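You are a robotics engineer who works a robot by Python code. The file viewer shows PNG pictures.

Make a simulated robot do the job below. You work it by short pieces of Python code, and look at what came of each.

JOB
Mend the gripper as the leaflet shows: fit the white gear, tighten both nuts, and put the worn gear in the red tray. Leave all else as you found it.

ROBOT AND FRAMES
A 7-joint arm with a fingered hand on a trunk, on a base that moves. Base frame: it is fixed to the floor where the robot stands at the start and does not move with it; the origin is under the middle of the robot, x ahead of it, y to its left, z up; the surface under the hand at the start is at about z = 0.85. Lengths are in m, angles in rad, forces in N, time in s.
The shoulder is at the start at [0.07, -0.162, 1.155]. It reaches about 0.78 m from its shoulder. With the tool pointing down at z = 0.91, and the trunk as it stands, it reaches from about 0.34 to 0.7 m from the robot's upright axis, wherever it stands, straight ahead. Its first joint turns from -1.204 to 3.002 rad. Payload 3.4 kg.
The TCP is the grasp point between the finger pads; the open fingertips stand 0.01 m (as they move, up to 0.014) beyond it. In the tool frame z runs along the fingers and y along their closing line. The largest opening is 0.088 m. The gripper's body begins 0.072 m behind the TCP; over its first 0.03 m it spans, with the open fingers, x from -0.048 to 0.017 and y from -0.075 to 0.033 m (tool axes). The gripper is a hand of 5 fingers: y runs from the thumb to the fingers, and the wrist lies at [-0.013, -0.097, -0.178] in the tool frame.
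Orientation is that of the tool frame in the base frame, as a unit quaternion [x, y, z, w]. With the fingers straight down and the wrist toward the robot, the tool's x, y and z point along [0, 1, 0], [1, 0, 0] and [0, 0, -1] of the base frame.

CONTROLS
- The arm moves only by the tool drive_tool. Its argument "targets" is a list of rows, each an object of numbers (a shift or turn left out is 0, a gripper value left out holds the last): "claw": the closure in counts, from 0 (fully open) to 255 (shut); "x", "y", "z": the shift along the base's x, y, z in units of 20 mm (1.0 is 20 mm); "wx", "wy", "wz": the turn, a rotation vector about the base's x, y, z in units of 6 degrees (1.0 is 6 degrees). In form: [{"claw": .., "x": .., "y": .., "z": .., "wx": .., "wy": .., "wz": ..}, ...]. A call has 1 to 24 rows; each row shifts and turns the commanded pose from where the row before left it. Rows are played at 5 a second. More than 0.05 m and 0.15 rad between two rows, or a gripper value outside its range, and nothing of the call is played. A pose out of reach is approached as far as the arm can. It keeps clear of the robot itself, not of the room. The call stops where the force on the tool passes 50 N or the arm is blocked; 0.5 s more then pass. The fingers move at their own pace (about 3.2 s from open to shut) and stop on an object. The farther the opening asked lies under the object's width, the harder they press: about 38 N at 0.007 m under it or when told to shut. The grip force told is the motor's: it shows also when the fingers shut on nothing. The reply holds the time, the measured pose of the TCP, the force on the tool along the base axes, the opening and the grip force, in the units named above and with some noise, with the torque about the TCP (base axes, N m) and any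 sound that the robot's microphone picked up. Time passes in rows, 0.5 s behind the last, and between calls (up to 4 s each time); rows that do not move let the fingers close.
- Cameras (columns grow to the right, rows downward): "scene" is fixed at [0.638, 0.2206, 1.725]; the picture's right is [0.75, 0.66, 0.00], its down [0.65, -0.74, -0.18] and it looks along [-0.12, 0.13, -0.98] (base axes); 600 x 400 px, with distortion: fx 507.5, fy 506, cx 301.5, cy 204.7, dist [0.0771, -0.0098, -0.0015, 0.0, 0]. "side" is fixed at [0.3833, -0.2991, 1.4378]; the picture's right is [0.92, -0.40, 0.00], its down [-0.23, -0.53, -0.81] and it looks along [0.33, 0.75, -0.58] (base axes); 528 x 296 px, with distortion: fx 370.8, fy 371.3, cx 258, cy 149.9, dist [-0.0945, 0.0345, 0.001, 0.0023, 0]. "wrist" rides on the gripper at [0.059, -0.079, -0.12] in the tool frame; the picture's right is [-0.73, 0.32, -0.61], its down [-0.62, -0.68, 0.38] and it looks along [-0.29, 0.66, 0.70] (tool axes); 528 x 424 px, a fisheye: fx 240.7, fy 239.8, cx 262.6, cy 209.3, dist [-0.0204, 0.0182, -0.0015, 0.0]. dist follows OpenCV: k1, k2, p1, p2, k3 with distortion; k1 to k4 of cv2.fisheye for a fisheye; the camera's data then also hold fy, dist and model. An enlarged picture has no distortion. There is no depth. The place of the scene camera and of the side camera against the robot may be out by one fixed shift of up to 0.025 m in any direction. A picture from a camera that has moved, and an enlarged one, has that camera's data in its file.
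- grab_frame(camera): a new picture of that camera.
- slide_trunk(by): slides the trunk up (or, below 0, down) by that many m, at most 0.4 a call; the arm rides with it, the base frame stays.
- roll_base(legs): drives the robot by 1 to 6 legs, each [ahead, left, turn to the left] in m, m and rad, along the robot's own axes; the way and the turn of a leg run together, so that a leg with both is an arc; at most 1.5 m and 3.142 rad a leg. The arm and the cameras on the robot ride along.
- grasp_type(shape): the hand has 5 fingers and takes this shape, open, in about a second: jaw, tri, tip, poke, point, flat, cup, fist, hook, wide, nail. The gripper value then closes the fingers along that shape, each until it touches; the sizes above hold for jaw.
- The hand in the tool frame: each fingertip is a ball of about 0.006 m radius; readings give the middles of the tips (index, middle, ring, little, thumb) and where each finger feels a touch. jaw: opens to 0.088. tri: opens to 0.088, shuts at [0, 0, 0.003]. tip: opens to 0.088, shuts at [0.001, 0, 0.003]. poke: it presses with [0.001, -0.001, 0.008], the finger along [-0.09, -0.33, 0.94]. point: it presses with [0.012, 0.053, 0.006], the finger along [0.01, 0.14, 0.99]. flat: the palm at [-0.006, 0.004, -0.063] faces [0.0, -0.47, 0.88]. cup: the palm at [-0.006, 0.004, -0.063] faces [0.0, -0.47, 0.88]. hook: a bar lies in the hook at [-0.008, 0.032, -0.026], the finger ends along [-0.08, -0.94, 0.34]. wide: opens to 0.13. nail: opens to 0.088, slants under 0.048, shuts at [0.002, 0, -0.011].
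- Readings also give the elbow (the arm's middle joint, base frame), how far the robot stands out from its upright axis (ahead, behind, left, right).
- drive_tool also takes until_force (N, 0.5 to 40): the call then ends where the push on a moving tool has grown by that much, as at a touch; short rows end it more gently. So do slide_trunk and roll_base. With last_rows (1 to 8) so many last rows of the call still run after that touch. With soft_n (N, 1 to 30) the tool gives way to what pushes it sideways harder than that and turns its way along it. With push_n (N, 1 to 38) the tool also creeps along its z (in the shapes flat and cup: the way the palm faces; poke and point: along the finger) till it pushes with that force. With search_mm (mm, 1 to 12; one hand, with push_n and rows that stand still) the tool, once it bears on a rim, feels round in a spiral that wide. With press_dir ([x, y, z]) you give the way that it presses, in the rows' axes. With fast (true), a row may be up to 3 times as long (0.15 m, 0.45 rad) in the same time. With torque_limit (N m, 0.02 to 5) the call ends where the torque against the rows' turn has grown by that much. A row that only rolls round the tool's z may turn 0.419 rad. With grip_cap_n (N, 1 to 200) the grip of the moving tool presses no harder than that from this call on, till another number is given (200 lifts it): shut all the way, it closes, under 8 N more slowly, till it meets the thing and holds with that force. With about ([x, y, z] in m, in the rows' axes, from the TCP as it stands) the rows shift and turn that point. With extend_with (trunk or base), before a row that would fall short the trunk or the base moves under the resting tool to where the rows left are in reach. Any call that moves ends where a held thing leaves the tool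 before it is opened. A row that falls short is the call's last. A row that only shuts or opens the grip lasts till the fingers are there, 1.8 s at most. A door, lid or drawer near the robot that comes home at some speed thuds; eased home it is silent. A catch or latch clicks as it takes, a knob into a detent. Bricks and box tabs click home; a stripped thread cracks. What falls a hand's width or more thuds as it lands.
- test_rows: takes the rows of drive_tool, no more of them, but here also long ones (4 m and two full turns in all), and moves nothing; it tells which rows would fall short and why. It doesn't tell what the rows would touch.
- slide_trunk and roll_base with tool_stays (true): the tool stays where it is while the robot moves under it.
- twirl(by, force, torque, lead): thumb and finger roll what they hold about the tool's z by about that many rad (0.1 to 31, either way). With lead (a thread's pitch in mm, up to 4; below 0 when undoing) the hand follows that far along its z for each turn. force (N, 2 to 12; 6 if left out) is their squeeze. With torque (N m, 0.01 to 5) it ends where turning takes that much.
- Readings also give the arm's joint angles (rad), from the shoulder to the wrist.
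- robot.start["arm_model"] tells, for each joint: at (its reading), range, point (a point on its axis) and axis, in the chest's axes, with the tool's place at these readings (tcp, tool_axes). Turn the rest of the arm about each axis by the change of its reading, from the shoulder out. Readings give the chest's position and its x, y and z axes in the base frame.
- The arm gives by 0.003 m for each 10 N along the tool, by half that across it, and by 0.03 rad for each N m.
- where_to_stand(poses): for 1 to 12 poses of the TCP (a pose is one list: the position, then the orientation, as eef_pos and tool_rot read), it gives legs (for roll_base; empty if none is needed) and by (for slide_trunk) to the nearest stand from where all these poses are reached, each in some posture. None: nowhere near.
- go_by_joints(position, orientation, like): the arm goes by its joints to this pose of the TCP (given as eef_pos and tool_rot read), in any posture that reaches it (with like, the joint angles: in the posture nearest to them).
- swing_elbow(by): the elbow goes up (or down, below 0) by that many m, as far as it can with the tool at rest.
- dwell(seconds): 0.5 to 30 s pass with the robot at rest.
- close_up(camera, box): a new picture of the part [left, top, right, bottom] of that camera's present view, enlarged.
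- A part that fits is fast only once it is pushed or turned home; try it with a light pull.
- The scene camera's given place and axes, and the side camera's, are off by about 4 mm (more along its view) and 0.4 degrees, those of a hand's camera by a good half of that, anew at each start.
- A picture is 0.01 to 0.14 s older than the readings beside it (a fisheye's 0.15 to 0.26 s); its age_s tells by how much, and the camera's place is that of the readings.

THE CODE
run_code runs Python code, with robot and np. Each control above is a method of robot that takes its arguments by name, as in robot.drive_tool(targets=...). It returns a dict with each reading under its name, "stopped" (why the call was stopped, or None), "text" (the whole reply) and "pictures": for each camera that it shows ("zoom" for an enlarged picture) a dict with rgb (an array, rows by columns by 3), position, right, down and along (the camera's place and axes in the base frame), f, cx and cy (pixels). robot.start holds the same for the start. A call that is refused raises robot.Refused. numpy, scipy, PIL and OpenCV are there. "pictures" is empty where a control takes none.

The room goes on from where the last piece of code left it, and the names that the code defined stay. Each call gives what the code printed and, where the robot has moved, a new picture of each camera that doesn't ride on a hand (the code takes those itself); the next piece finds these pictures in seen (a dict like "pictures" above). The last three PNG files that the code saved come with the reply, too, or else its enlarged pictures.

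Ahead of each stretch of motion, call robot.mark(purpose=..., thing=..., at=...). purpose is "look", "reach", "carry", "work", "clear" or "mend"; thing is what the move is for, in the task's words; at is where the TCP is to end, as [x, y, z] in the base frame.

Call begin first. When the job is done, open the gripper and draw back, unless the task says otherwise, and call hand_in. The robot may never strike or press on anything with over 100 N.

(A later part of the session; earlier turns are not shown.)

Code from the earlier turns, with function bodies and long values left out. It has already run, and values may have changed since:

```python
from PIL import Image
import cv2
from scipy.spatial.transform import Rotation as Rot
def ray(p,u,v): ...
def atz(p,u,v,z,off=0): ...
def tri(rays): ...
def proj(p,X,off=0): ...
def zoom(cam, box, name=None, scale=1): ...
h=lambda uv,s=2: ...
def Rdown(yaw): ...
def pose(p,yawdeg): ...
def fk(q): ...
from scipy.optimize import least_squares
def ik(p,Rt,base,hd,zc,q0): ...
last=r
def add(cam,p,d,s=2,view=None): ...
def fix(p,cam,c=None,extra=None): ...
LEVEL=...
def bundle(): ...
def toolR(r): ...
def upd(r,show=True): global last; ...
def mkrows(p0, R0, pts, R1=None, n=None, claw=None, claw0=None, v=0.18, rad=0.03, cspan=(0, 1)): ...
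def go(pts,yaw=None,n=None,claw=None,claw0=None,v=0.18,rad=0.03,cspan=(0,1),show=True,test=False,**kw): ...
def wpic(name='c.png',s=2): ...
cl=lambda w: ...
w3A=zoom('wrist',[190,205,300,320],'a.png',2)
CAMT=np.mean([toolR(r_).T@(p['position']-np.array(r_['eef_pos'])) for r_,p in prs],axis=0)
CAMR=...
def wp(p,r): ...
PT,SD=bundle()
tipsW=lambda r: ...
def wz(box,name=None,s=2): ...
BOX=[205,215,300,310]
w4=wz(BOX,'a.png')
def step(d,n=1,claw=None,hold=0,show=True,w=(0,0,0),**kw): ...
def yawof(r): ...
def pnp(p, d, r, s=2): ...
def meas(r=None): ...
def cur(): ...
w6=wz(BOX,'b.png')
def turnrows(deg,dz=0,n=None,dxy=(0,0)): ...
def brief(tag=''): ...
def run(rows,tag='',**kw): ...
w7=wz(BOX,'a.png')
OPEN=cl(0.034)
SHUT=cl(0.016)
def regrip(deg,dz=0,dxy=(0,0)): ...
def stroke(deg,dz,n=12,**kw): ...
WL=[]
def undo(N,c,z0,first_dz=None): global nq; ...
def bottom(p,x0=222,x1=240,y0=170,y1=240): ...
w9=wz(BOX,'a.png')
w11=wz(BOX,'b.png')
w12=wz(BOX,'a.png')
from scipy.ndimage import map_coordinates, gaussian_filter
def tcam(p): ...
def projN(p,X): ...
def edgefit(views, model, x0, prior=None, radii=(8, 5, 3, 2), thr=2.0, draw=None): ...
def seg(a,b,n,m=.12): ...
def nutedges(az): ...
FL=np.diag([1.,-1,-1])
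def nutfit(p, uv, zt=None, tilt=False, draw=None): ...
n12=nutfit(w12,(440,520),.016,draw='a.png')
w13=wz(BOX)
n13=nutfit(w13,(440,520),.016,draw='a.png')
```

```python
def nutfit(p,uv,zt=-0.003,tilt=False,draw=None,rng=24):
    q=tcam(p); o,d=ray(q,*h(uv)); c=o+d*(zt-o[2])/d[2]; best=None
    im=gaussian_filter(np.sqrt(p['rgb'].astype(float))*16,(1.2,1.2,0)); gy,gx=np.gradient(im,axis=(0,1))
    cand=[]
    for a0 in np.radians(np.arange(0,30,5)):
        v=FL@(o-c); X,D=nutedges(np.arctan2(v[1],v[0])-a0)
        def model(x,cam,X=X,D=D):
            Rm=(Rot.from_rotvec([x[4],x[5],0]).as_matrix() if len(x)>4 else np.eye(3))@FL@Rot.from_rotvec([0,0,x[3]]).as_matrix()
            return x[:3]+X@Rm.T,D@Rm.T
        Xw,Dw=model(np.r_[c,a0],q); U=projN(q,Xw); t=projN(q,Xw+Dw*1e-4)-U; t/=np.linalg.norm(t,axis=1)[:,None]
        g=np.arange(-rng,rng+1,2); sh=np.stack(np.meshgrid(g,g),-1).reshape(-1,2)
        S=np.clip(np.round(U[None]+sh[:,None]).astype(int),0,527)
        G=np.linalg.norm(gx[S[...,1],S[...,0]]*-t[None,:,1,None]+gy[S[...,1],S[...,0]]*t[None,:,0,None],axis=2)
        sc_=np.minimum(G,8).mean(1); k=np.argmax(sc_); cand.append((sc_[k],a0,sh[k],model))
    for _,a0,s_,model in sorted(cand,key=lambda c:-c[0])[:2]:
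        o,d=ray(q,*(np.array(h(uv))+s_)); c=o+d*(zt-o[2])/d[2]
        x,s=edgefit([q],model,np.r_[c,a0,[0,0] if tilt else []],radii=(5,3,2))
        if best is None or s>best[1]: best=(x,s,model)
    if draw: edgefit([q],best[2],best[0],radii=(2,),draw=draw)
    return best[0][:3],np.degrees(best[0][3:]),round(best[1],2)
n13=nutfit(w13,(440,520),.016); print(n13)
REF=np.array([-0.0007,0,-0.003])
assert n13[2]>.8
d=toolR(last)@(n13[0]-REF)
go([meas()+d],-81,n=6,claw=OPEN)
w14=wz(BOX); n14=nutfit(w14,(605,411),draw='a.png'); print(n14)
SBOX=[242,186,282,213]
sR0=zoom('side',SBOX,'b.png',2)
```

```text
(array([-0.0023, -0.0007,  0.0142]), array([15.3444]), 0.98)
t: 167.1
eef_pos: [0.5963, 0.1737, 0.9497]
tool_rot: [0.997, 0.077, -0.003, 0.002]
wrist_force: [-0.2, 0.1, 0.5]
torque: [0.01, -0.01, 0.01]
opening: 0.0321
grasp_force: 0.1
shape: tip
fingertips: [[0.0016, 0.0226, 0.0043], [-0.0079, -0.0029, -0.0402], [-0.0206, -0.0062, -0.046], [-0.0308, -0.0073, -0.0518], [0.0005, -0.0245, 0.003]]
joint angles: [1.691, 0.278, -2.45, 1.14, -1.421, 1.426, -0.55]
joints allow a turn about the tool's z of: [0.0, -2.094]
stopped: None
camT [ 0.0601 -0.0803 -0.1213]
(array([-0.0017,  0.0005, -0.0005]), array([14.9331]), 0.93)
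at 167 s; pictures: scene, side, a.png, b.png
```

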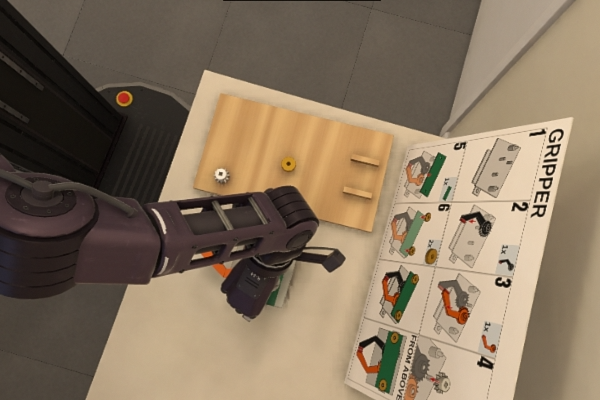

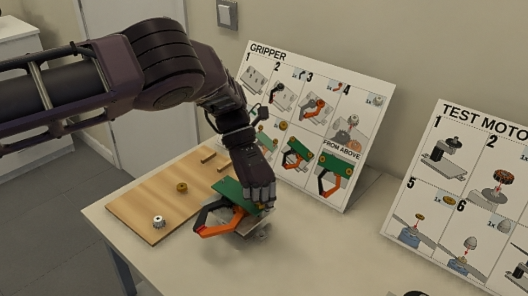

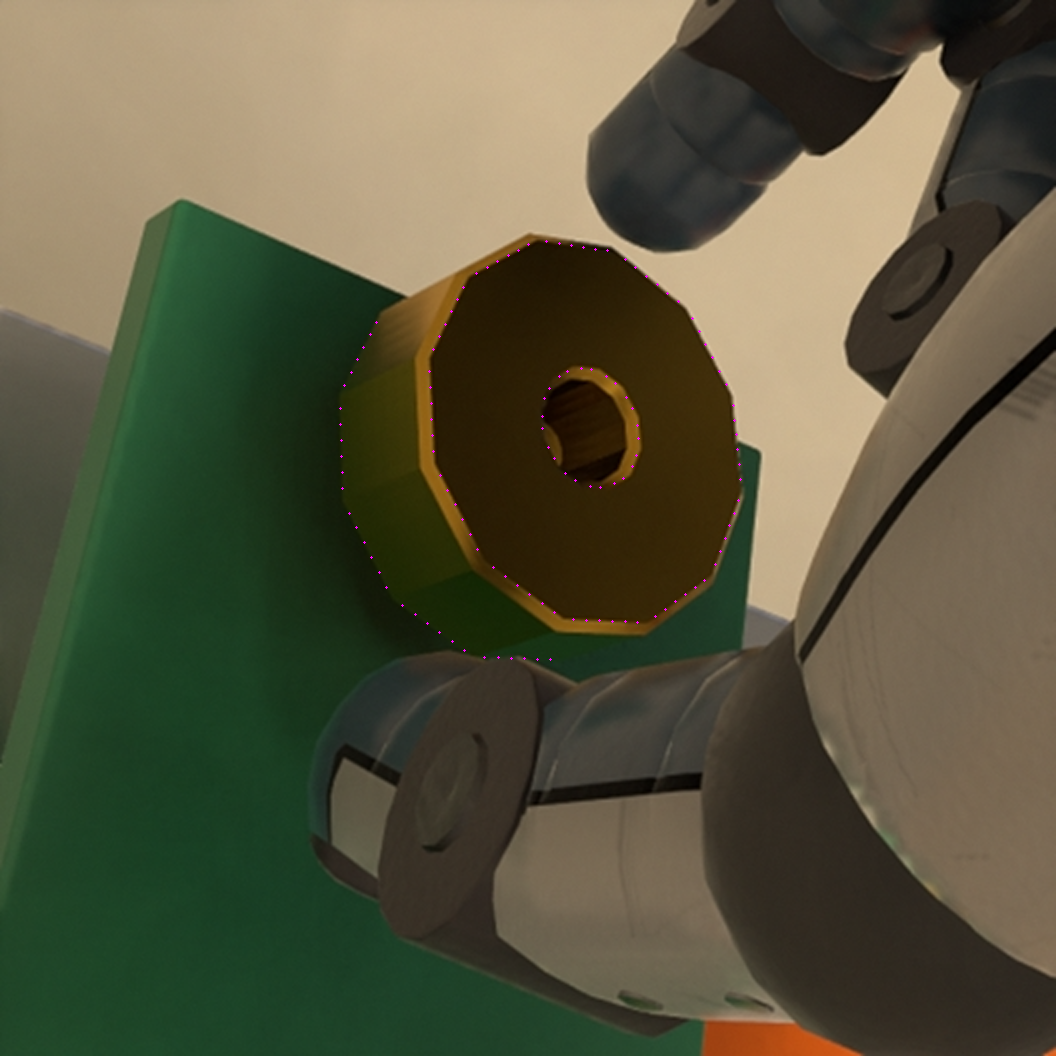

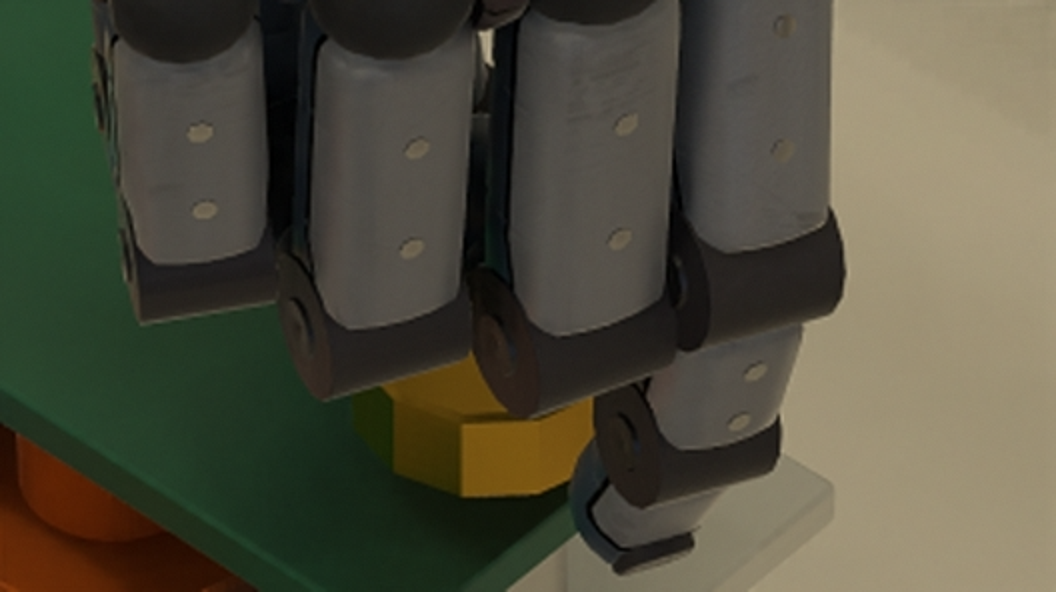

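```python
robot.mark(purpose='work',thing='right nut',at=[0.5958,0.174,0.953])
def rowd(d,**k): return dict(x=float(d[0]/.02),y=float(d[1]/.02),z=float(d[2]/.02),**k)
def look(uv=(605,411),zt=-.003,**k):
    p=wz(BOX); WL.append(p); n=nutfit(p,uv,zt,**k); print('     nut',n); return n
def stroke2(deg,dz,n,ref=REF,gain=.7,hold=0,**kw):
    d=np.clip(toolR(last)@(n[0]-ref)*gain,-.002,.002) if n[2]>.7 else np.zeros(3)
    return run([rowd(d,claw=SHUT),dict(claw=SHUT)]+[dict(x=0.)]+turnrows(deg,dz,n=15)+[dict(x=0.)]*hold,'turn',**kw)
def back2(deg,dz=0):
    run([dict(claw=OPEN)]+turnrows(deg,dz,n=14),'  back')
stroke2(125,0.00035,n14,gain=.9,hold=2,torque_limit=0.4); n=look(draw='a.png')
back2(-120); n=look(draw='b.png')
sR1=zoom('side',SBOX,'c.png',2)
```

```text
turn t 171.2 [0.5966 0.1729 0.9486] yaw 43.9 F [4.03, -0.13, -0.12] T [-0.01, -0.03, -0.04] op 0.0191 9.9 [[0.0003, 0.013, 0.004], [-0.0005, -0.0118, 0.0022]] None {}
     nut (array([-0.0003,  0.0002, -0.0039]), array([13.9555]), 0.84)
  back t 175.7 [0.5951 0.1744 0.9488] yaw -76.6 F [-0.1, -0.6, -0.2] T [0.01, -0.01, 0.02] op 0.0352 0.0 [] None {}
     nut (array([-0.0015, -0.0004, -0.0034]), array([13.3482]), 0.93)
at 176 s; pictures: scene, side, a.png, b.png, c.png
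```

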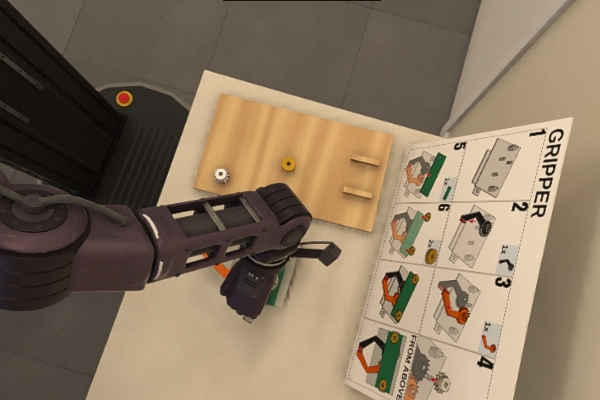

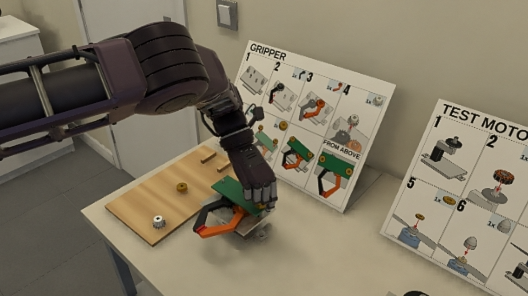

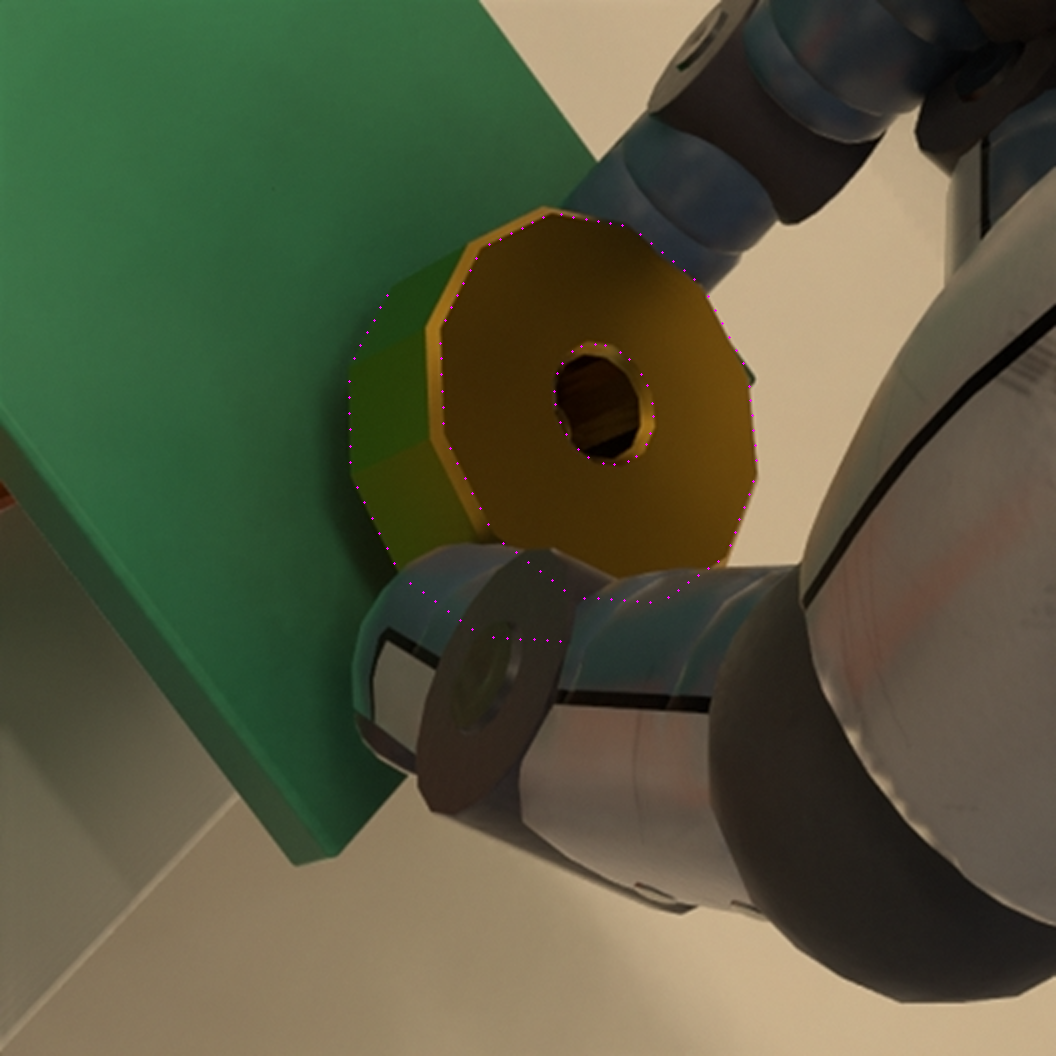

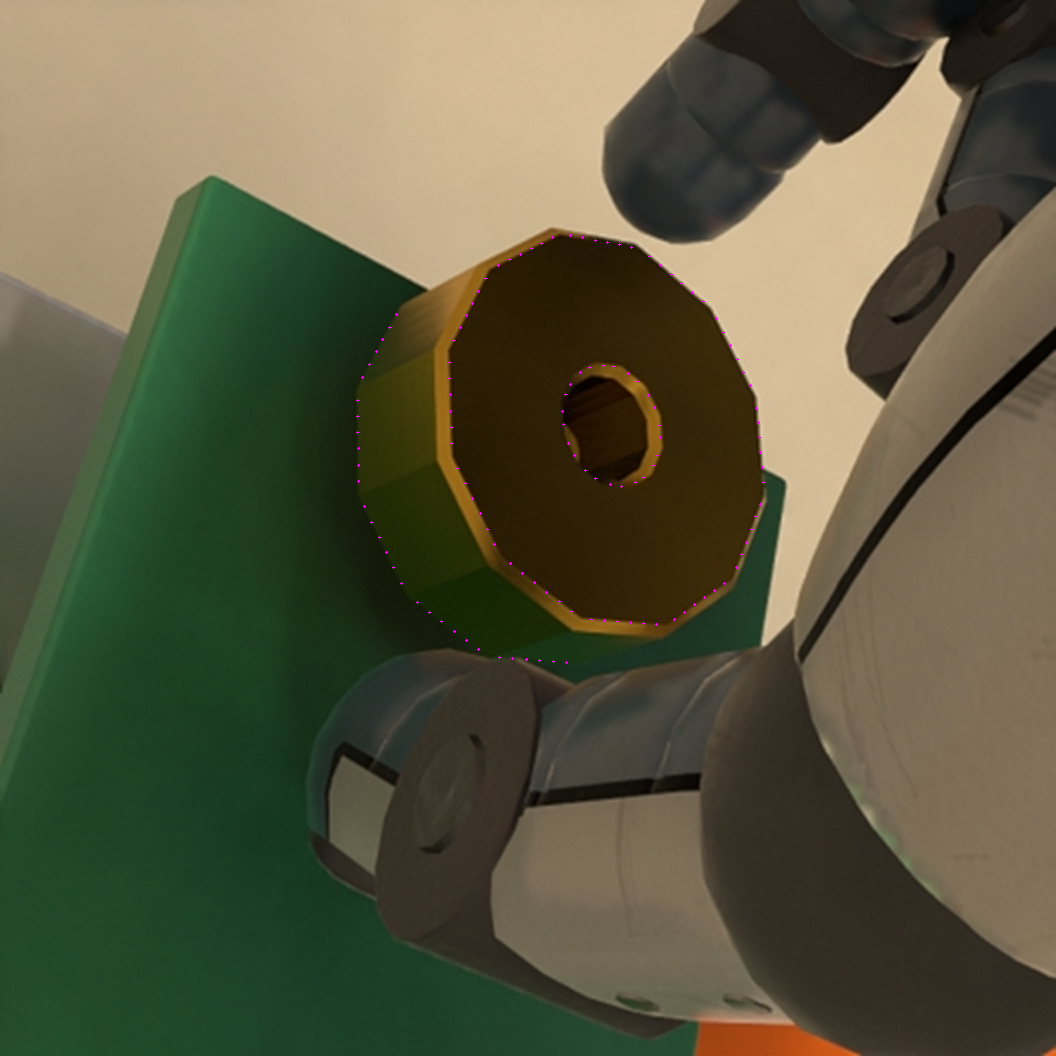

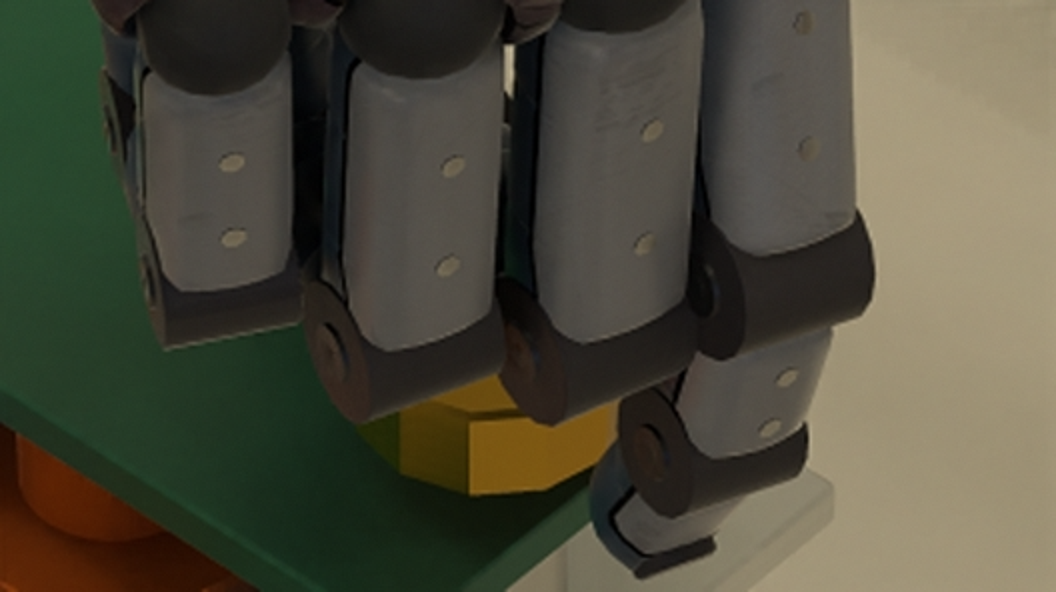

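```python
FF=np.array([0.0011,0.0])
def stroke2(deg,dz,n,ref=REF,gain=.7,hold=2,**kw):
    d=np.clip(toolR(last)@(n[0]-ref)*gain,-.002,.002) if n[2]>.7 else np.zeros(3)
    return run([rowd(d,claw=SHUT),dict(claw=SHUT)]+[dict(x=0.)]+turnrows(deg,dz,n=15,dxy=FF)+[dict(x=0.)]*hold,'turn',**kw)
def back2(deg,dz=0):
    global FF
    Fm=np.array(last.get('mean force',[0,0,0]))
    run([dict(claw=OPEN)]+turnrows(deg,dz,n=14,dxy=-FF),'  back')
    FF=np.clip(FF+0.00015*Fm[:2],-.0025,.0025)
for k in range(2,15):
    pull=0.002 if k>=11 else 0
    stroke2(120,0.00033+pull,n)
    if last['stopped'] or last['opening']<0.017: print('check'); break
    if pull and last['mean force'][2]>-0.9: print('free?',k); break
    back2(-120,-pull); n=look()
    if n[2]<.75 or np.linalg.norm(n[0]-REF)>0.0035: print('check'); break
n=look(draw='a.png',tilt=True)
```

```text
turn t 180.4 [0.5963 0.1726 0.9486] yaw 43.7 F [2.29, -1.78, 0.39] T [-0.03, -0.03, -0.03] op 0.0223 9.9 [[0.0014, 0.0125, 0.0034], [0.0008, -0.012, 0.0018]] None {}
  back t 184.4 [0.5939 0.1742 0.9492] yaw -76.6 F [0.7, 0.0, -0.4] T [0.0, -0.02, 0.0] op 0.034 0.0 [] None {}
     nut (array([ 0.0004, -0.0005, -0.0039]), array([10.6043]), 0.93)
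turn t 188.8 [0.5968 0.1736 0.9495] yaw 43.3 F [1.52, 0.59, 0.06] T [0.03, 0.02, -0.07] op 0.0199 10.1 [[0.0008, 0.0118, 0.0041], [0.0005, -0.0132, 0.0021]] None {}
  back t 193.0 [0.596  0.1741 0.9494] yaw -76.4 F [0.7, 0.2, -0.7] T [-0.03, -0.01, -0.01] op 0.0353 0.0 [] None {}
     nut (array([-0.0009, -0.0001, -0.0039]), array([8.515]), 0.96)
turn t 197.8 [0.5972 0.1731 0.9501] yaw 43.3 F [-0.37, 0.96, 0.16] T [-0.02, 0.01, -0.04] op 0.0216 10.4 [[0.0002, 0.0125, 0.0028], [-0.0001, -0.0137, 0.0025]] None {}
  back t 201.9 [0.5933 0.1749 0.9488] yaw -76.4 F [-0.6, 0.6, 0.5] T [0.01, 0.0, -0.02] op 0.0335 0.0 [] None {}
     nut (array([ 0.0004,  0.0003, -0.0034]), array([7.7928]), 0.97)
turn t 206.7 [0.5973 0.1734 0.9499] yaw 43.7 F [-1.39, 0.05, 0.12] T [0.0, 0.01, -0.06] op 0.0185 10.1 [[0.0004, 0.0123, 0.0042], [-0.0002, -0.0146, 0.0028]] None {}
  back t 211.0 [0.5961 0.1745 0.9509] yaw -76.4 F [-0.4, 0.3, 0.9] T [0.03, 0.03, 0.0] op 0.0324 0.0 [] None {}
     nut (array([-0.0011, -0.0008, -0.0027]), array([6.5945]), 0.88)
turn t 215.8 [0.5975 0.1732 0.9504] yaw 43.6 F [1.93, 0.48, 0.4] T [0.0, -0.04, -0.02] op 0.0188 9.9 [[0.0003, 0.0123, 0.0046], [-0.0002, -0.0132, 0.0013]] None {}
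  back t 219.9 [0.5954 0.1754 0.9504] yaw -76.4 F [-0.3, 0.3, 0.9] T [-0.03, -0.03, -0.02] op 0.0357 0.1 [] None {}
     nut (array([-0.    ,  0.0005, -0.0047]), array([6.634]), 0.92)
turn t 224.0 [0.5973 0.1733 0.9513] yaw 43.3 F [-2.2, -0.46, 0.04] T [0.01, 0.0, -0.04] op 0.0211 9.5 [[0.0003, 0.012, 0.0032], [-0.0012, -0.0133, 0.0026]] None {}
  back t 228.1 [0.5957 0.1748 0.9512] yaw -76.3 F [0.3, -0.1, 0.3] T [0.02, 0.02, -0.01] op 0.0349 0.1 [] None {}
     nut (array([-0.001 , -0.0003, -0.0026]), array([5.5762]), 0.92)
turn t 233.1 [0.5961 0.1728 0.9513] yaw 43.7 F [-1.33, -2.1, 0.42] T [0.03, -0.02, -0.03] op 0.0205 9.3 [[0.0008, 0.0123, 0.0029], [0.0001, -0.0125, 0.0024]] None {}
  back t 237.4 [0.5957 0.1764 0.9506] yaw -76.2 F [-0.8, 0.4, -0.2] T [0.01, -0.01, 0.03] op 0.0339 0.1 [] None {}
     nut (array([-0.0015,  0.001 , -0.0038]), array([7.4849]), 0.95)
turn t 241.5 [0.5967 0.1728 0.9512] yaw 43.7 F [0.15, -0.09, 0.13] T [0.0, 0.04, 0.0] op 0.0198 9.9 [[0.0014, 0.0121, 0.0028], [-0.0002, -0.0121, 0.0032]] None {}
  back t 245.6 [0.5941 0.175  0.9516] yaw -76.3 F [-0.3, -0.3, -0.7] T [-0.02, -0.01, 0.03] op 0.035 0.1 [] None {}
     nut (array([-0.0005, -0.0007, -0.0032]), array([8.1054]), 0.98)
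turn t 251.0 [0.5964 0.1723 0.952 ] yaw 43.3 F [0.66, 0.73, 0.18] T [0.0, 0.0, -0.03] op 0.0192 10.1 [[0.0004, 0.0117, 0.0038], [-0.0019, -0.0126, 0.002]] None {}
  back t 255.0 [0.5942 0.1739 0.9502] yaw -76.6 F [0.6, -0.8, -0.6] T [0.0, 0.02, -0.01] op 0.0342 0.1 [] None {}
     nut (array([ 0.0002, -0.0001, -0.0042]), array([8.3283]), 0.94)
turn t 259.1 [0.5971 0.1733 0.9522] yaw 43.7 F [0.93, -0.26, -4.03] T [0.02, 0.0, -0.02] op 0.0193 10.1 [[-0.0006, 0.0116, 0.0028], [-0.0007, -0.013, 0.0023]] None {}
  back t 264.0 [0.5949 0.1761 0.9518] yaw -76.4 F [-0.6, 0.9, -0.5] T [-0.01, -0.01, -0.02] op 0.0335 0.1 [] None {}
     nut (array([-0.0011,  0.0009, -0.0027]), array([6.4107]), 0.94)
turn t 268.8 [0.5969 0.1728 0.9539] yaw 43.7 F [0.03, 1.66, -3.98] T [0.01, -0.01, -0.04] op 0.019 9.9 [[0.0021, 0.0125, 0.004], [0.0013, -0.0134, 0.0026]] None {}
  back t 272.9 [0.5958 0.1758 0.9519] yaw -76.6 F [0.3, 0.3, 0.4] T [-0.01, 0.02, 0.0] op 0.0319 0.1 [] None {}
     nut (array([-0.    ,  0.0001, -0.0038]), array([7.1373]), 0.98)
turn t 277.6 [0.597  0.1724 0.9555] yaw 43.6 F [0.01, 0.58, -0.36] T [0.0, 0.01, -0.02] op 0.0186 9.8 [[-0.0002, 0.0125, 0.0039], [0.0006, -0.0126, 0.0016]] None {}
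free? 13
     nut (array([-0.0004, -0.0004, -0.0034]), array([ 9.2482,  1.7321, -0.8197]), 0.88)
at 278 s; pictures: scene, side, a.png
```

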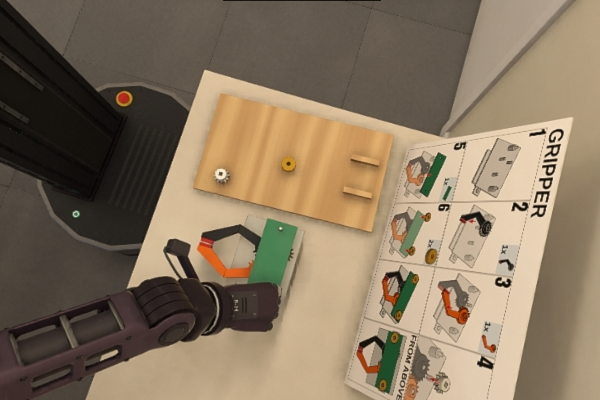

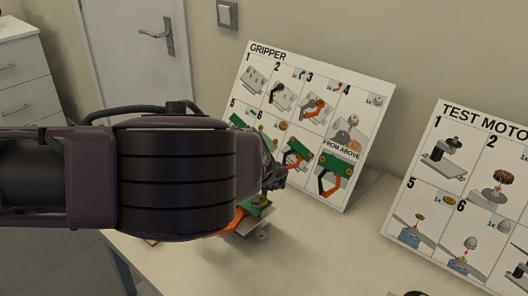

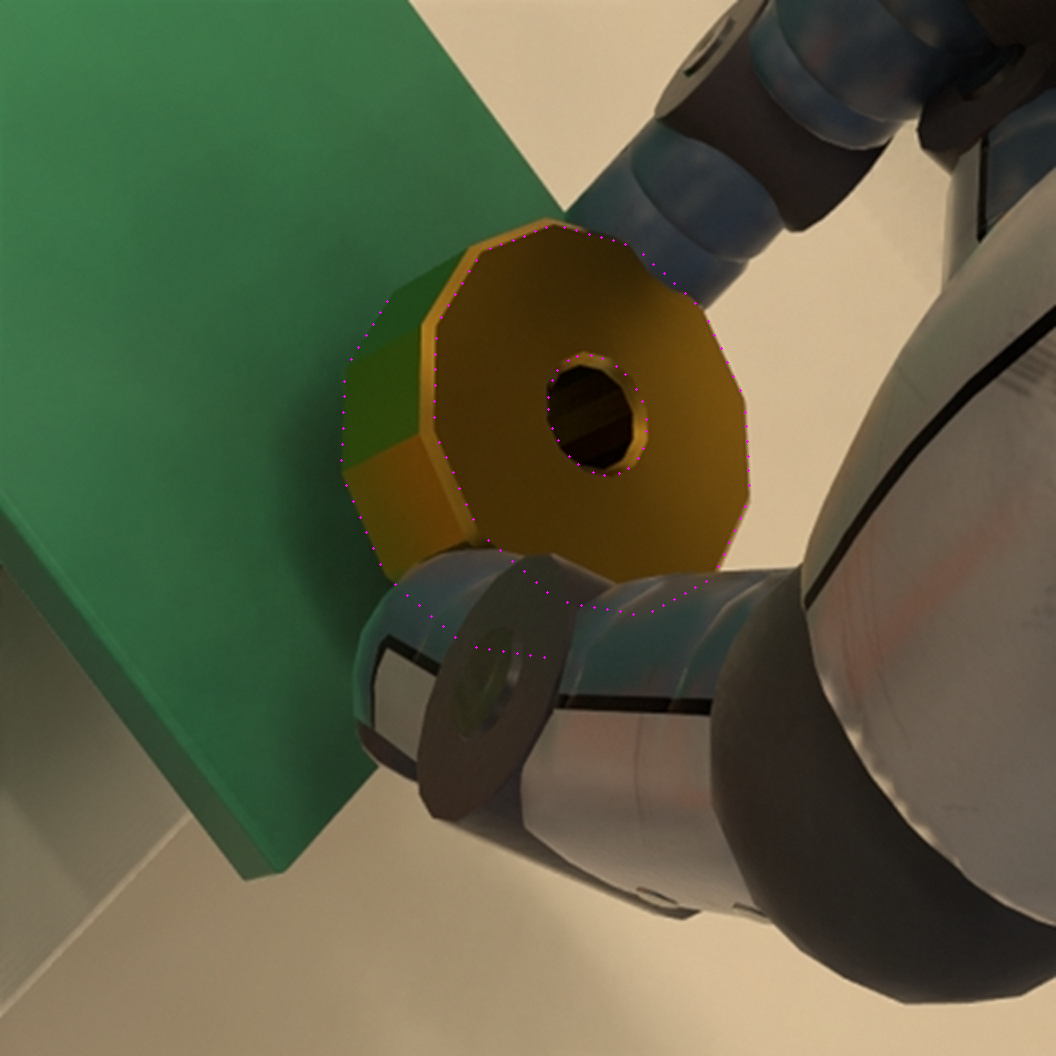

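```python
robot.mark(purpose='carry',thing='right nut',at=[0.468,0.412,0.870])
p0=meas()
go([p0+[0,0,0.04],[0.468,0.412,0.99],[0.468,0.412,0.879]],24,v=0.16,rad=0.04,show=False); brief()
n=look(tilt=True)
if last['opening']>0.015 and not last['stopped']:
    run([dict(z=-0.002/.02)]*2+[dict(z=-0.0012/.02)]*7,until_force=3.0)
    n=look(tilt=True,draw='a.png')
print(last['joint angles'])
```

```text
t 282.4 [0.4682 0.4122 0.8786] yaw 24.2 F [-0.5, 0.0, -0.3] T [-0.01, 0.0, 0.0] op 0.0186 10.1 [[0.0001, 0.0118, 0.004], [-0.0001, -0.0125, 0.0026]] None {}
     nut (array([-0.0005, -0.0001, -0.003 ]), array([ 9.1877,  1.5322, -0.623 ]), 0.85)
 t 284.5 [0.4689 0.413  0.8716] yaw 24.2 F [0.3, -0.2, 1.6] T [-0.04, -0.01, -0.03] op 0.0186 10.1 [[-0.0002, 0.0117, 0.0043], [-0.0005, -0.0135, 0.0017]] stopped in row 8: the force on the tool changed by as much as was asked; the commanded pose now lies on the row's line, as far along as the tool got {}
     nut (array([-0.0006, -0.0004, -0.0036]), array([ 9.5722,  0.8538, -0.1558]), 0.87)
[1.319, 0.18, -2.007, 1.478, -2.532, 1.077, -1.391]
at 285 s; pictures: scene, side, a.png
```

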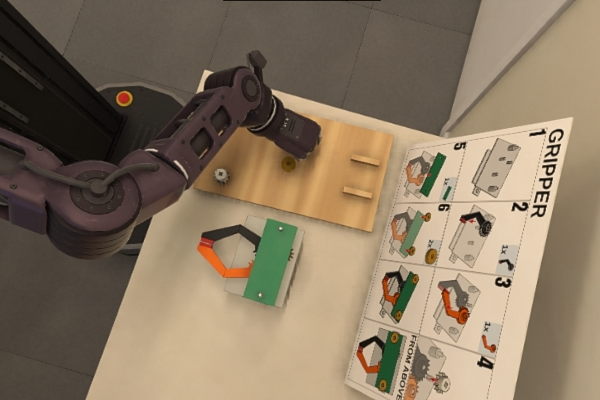

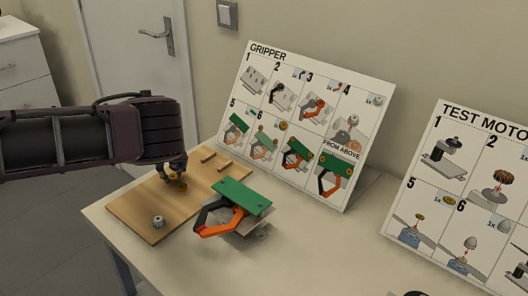

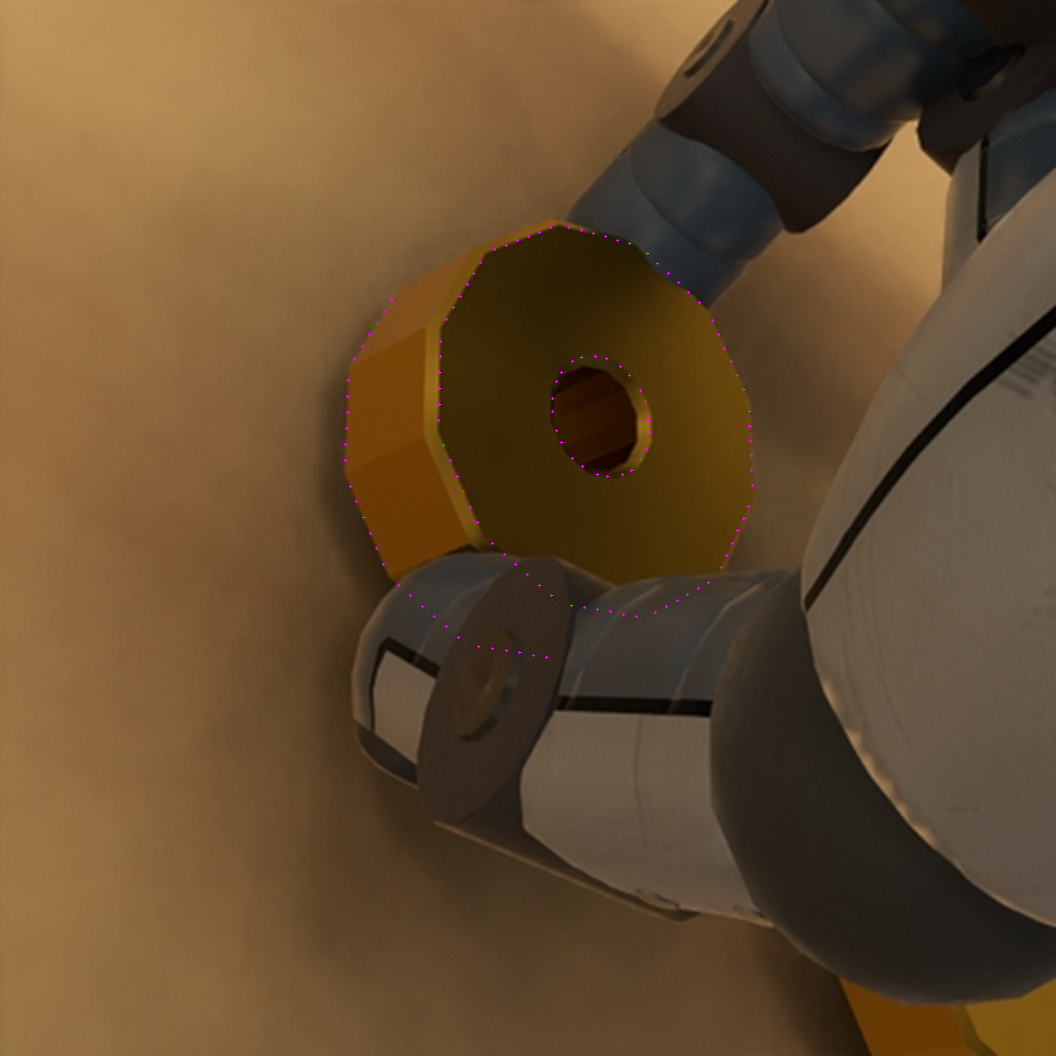

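```python
NUTR_TCP=meas().copy(); NUTL_TCP=np.array([0.4785,0.3701,0.8687])
cA=zoom('scene',[255,215,315,267],'a.png',2)
cB=zoom('scene',[238,260,298,310],'b.png',2)
cS=zoom('side',[200,172,280,220],'c.png',2)
```

```text
at 285 s; pictures: a.png, b.png, c.png
```

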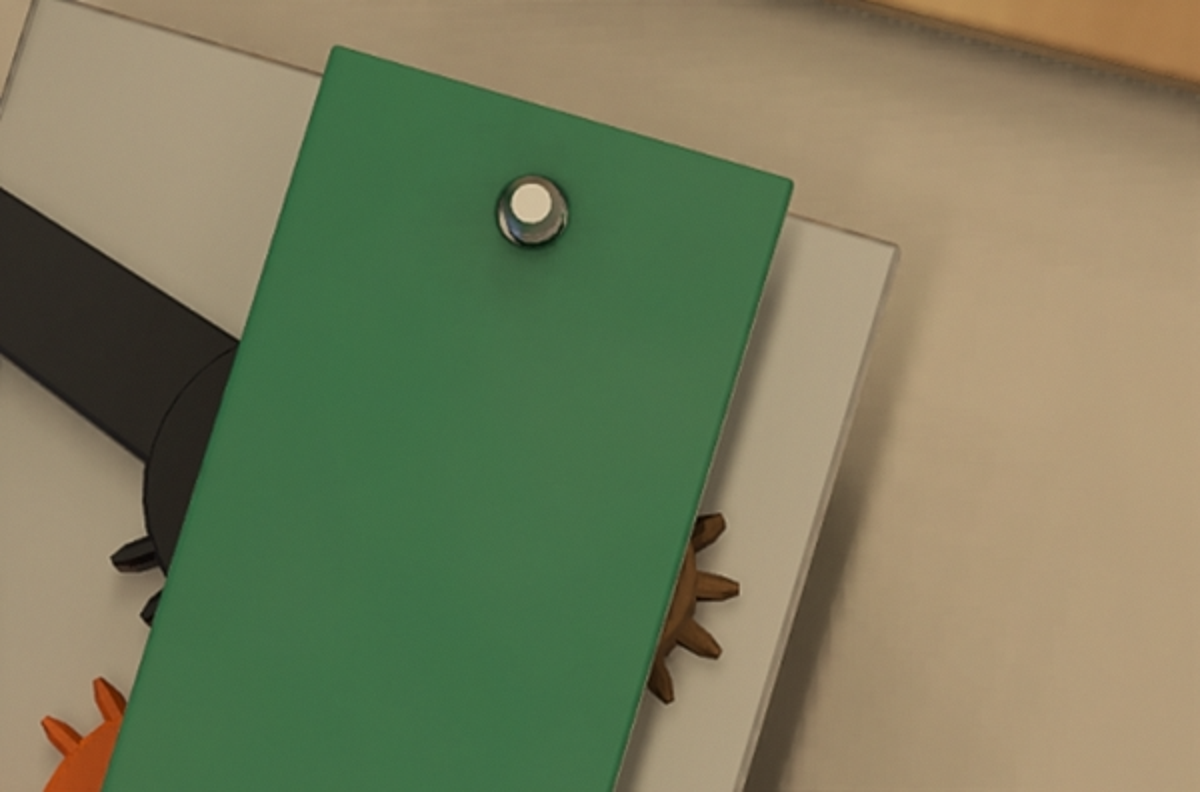

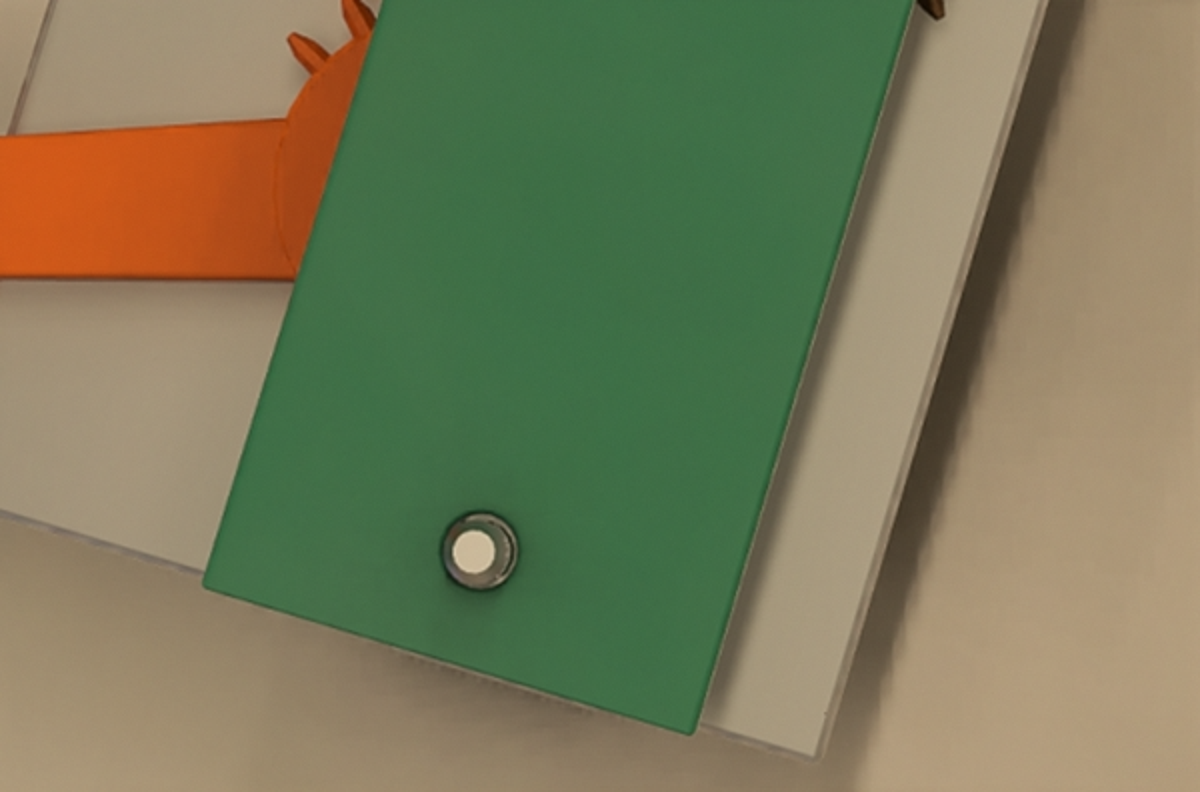

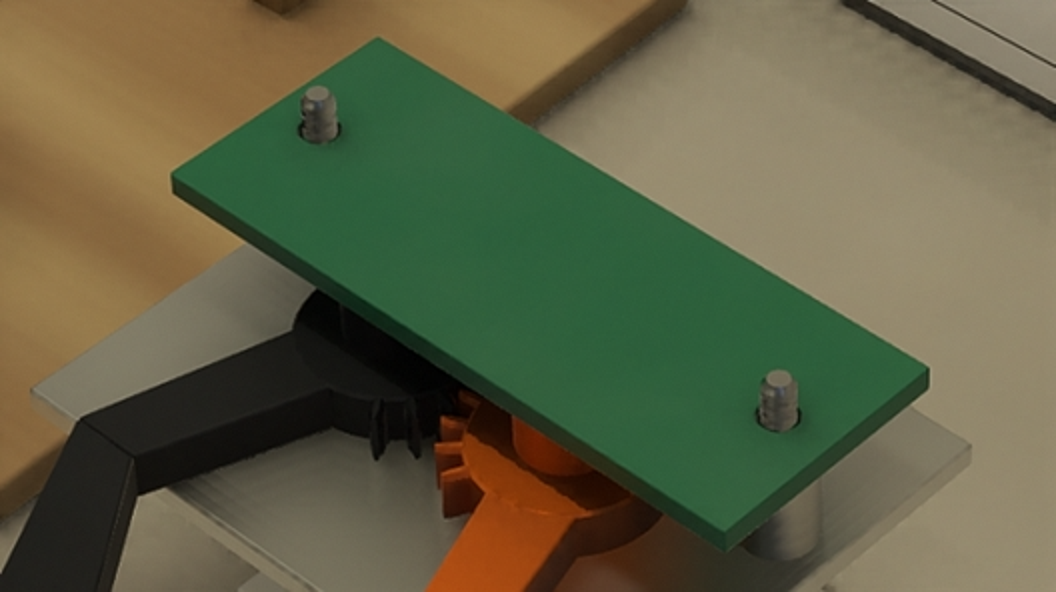

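```python
fs=lambda p: fix(p,'scene'); fd=lambda p: fix(p,'side')
PT['sL'],e=tri([ray(fs(cA),*h((531,202))),ray(fd(cS),*h((318,93)))]); print(PT['sL'],e)
PT['sR'],e=tri([ray(fs(cB),*h((473.5,552))),ray(fd(cS),*h((779,377)))]); print(PT['sR'],e)
CC=np.mean([PT[k] for k in('cFL','cFR','cBL','cBR')],axis=0)
v=(PT['cFL']+PT['cBL']-PT['cFR']-PT['cBR'])/2; YM=np.degrees(np.arctan2(v[1],v[0]))-90; print(CC,YM,np.linalg.norm(v),np.linalg.norm(PT['cFL']-PT['cBL']))
RM=Rot.from_rotvec([0,0,np.radians(YM)]).as_matrix()
loc=lambda X:(RM.T@(X-CC))*1000
for k in ('sL','sR','nutL','nutR','bFL','bFR','bBR','oE','kE'): print(k,loc(PT[k]))
for uv in [(722,516),(738,589),(719,654),(670,701)]: print(loc(atz(fs(cA),*h(uv),PT['oE'][2])))
print(loc(atz(fs(cA),*h((690,610)),CC[2]-.0055)))
for uv in [(495,211),(571,211)]: print(loc(atz(fs(cA),*h(uv),CC[2])))
RC=np.mean([PT[k] for k in LEVEL[-1]],axis=0); v=np.mean([PT[k] for k in LEVEL[-1][:4]],axis=0)-RC; print(RC,np.degrees(np.arctan2(v[1],v[0]))-90,np.linalg.norm(v))
q=np.array(last['joint angles'])
for z in (.878,.95,1.0): print(ik([RC[0],RC[1],z],Rdown(np.radians(27)),(0,.169),.397,1.265,q))
```

```text
[0.5516 0.2695 0.9463] [4.452991786578501e-05, 4.4529917865518596e-05]
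[0.5957 0.1729 0.9468] [0.0001175041080989451, 0.00011750410809897974]
[0.5737 0.2212 0.938 ] 24.676553078206453 0.12741463524123114 0.04976702413502034
sL [ 0.0903 53.1165  8.2814]
sR [ -0.1259 -53.0644   8.8061]
nutL [ 0.1496 53.018  14.1209]
nutR [  0.0173 -52.8474  14.094 ]
bFL [-59.5603  63.4512 -25.401 ]
bFR [-59.5269 -63.4406 -25.3975]
bBR [ 36.4325 -63.6713 -25.4387]
oE [-64.7989 -43.9468 -16.0266]
kE [-64.9374  43.6158 -16.1749]
[ 27.2266  29.9244 -16.0266]
[ 31.0187  23.0888 -16.0266]
[ 31.0574  16.0327 -16.0266]
[ 27.5601   9.897  -16.0266]
[27.1743 18.8408 -5.5   ]
[-3.7883 52.1326  0.    ]
[ 3.737  54.3715  0.    ]
[0.5881 0.436  0.8729] 27.276471599122104 0.029904997556330675
(array([ 1.2679,  0.0489, -1.8674,  0.7901, -2.2098,  0.7271, -2.0344]), np.float64(0.00020203837108162344), array([ 0.3625, -0.1489, -0.1   ]))
(array([ 1.4388,  0.1356, -1.8844,  1.0264, -2.1383,  0.8534, -1.9822]), np.float64(0.00013145330797307834), array([ 0.375 , -0.1758, -0.0491]))
(array([ 1.5564,  0.1654, -1.8986,  1.1166, -2.0481,  0.9105, -1.9871]), np.float64(0.0001282962374280002), array([ 0.3781, -0.1852, -0.0132]))
at 285 s; pictures: none, as the robot has not moved
```

```python
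robot.mark(purpose='clear',thing='right nut',at=[0.468,0.412,0.93])
run([dict(claw=cl(0.038),z=-0.0003/.02)])
nRb=look(); NUTR=meas()+toolR(last)@nRb[0]; yRb=yawof(last); print(NUTR)
p0=meas()
robot.mark(purpose='reach',thing='green cover',at=[0.575,0.2195,0.9375])
go([[p0[0],p0[1],1.0],[0.575,0.2195,1.0],[0.575,0.2195,0.972]],YM,rad=0.05,claw=cl(0.085),claw0=cl(0.038),cspan=(.2,.9),show=False); brief()
upd(robot.grasp_type(shape='tri'))
wpic()
```

```text
t 286.0 [0.4697 0.4124 0.8712] yaw 24.2 F [0.8, -0.7, 0.1] T [-0.02, 0.0, 0.01] op 0.0376 0.0 [] None {}
     nut (array([ 0.0002, -0.0008, -0.004 ]), array([9.3756]), 0.93)
[0.4688 0.4122 0.8752]
 t 289.4 [0.5748 0.2183 0.9709] yaw 24.6 F [-0.5, 0.4, 0.2] T [-0.01, 0.02, 0.0] op 0.085 0.0 [] None {}
t: 290.3
eef_pos: [0.5755, 0.2198, 0.9713]
tool_rot: [0.54, 0.841, -0.002, 0.004]
wrist_force: [-0.1, 0.5, -0.3]
torque: [-0.01, 0.01, -0.02]
opening: 0.0824
grasp_force: 0.1
shape: tri
fingertips: [[0.0071, 0.0486, 0.0031], [-0.0088, 0.0459, 0.0038], [-0.0216, -0.006, -0.0452], [-0.0315, -0.007, -0.052], [-0.0002, -0.0506, 0.0009]]
joint angles: [1.642, 0.81, -2.101, 1.805, -2.37, 0.843, -1.747]
stopped: None
camT [ 0.0581 -0.08   -0.1211]
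at 290 s; pictures: scene, side, c.png
```

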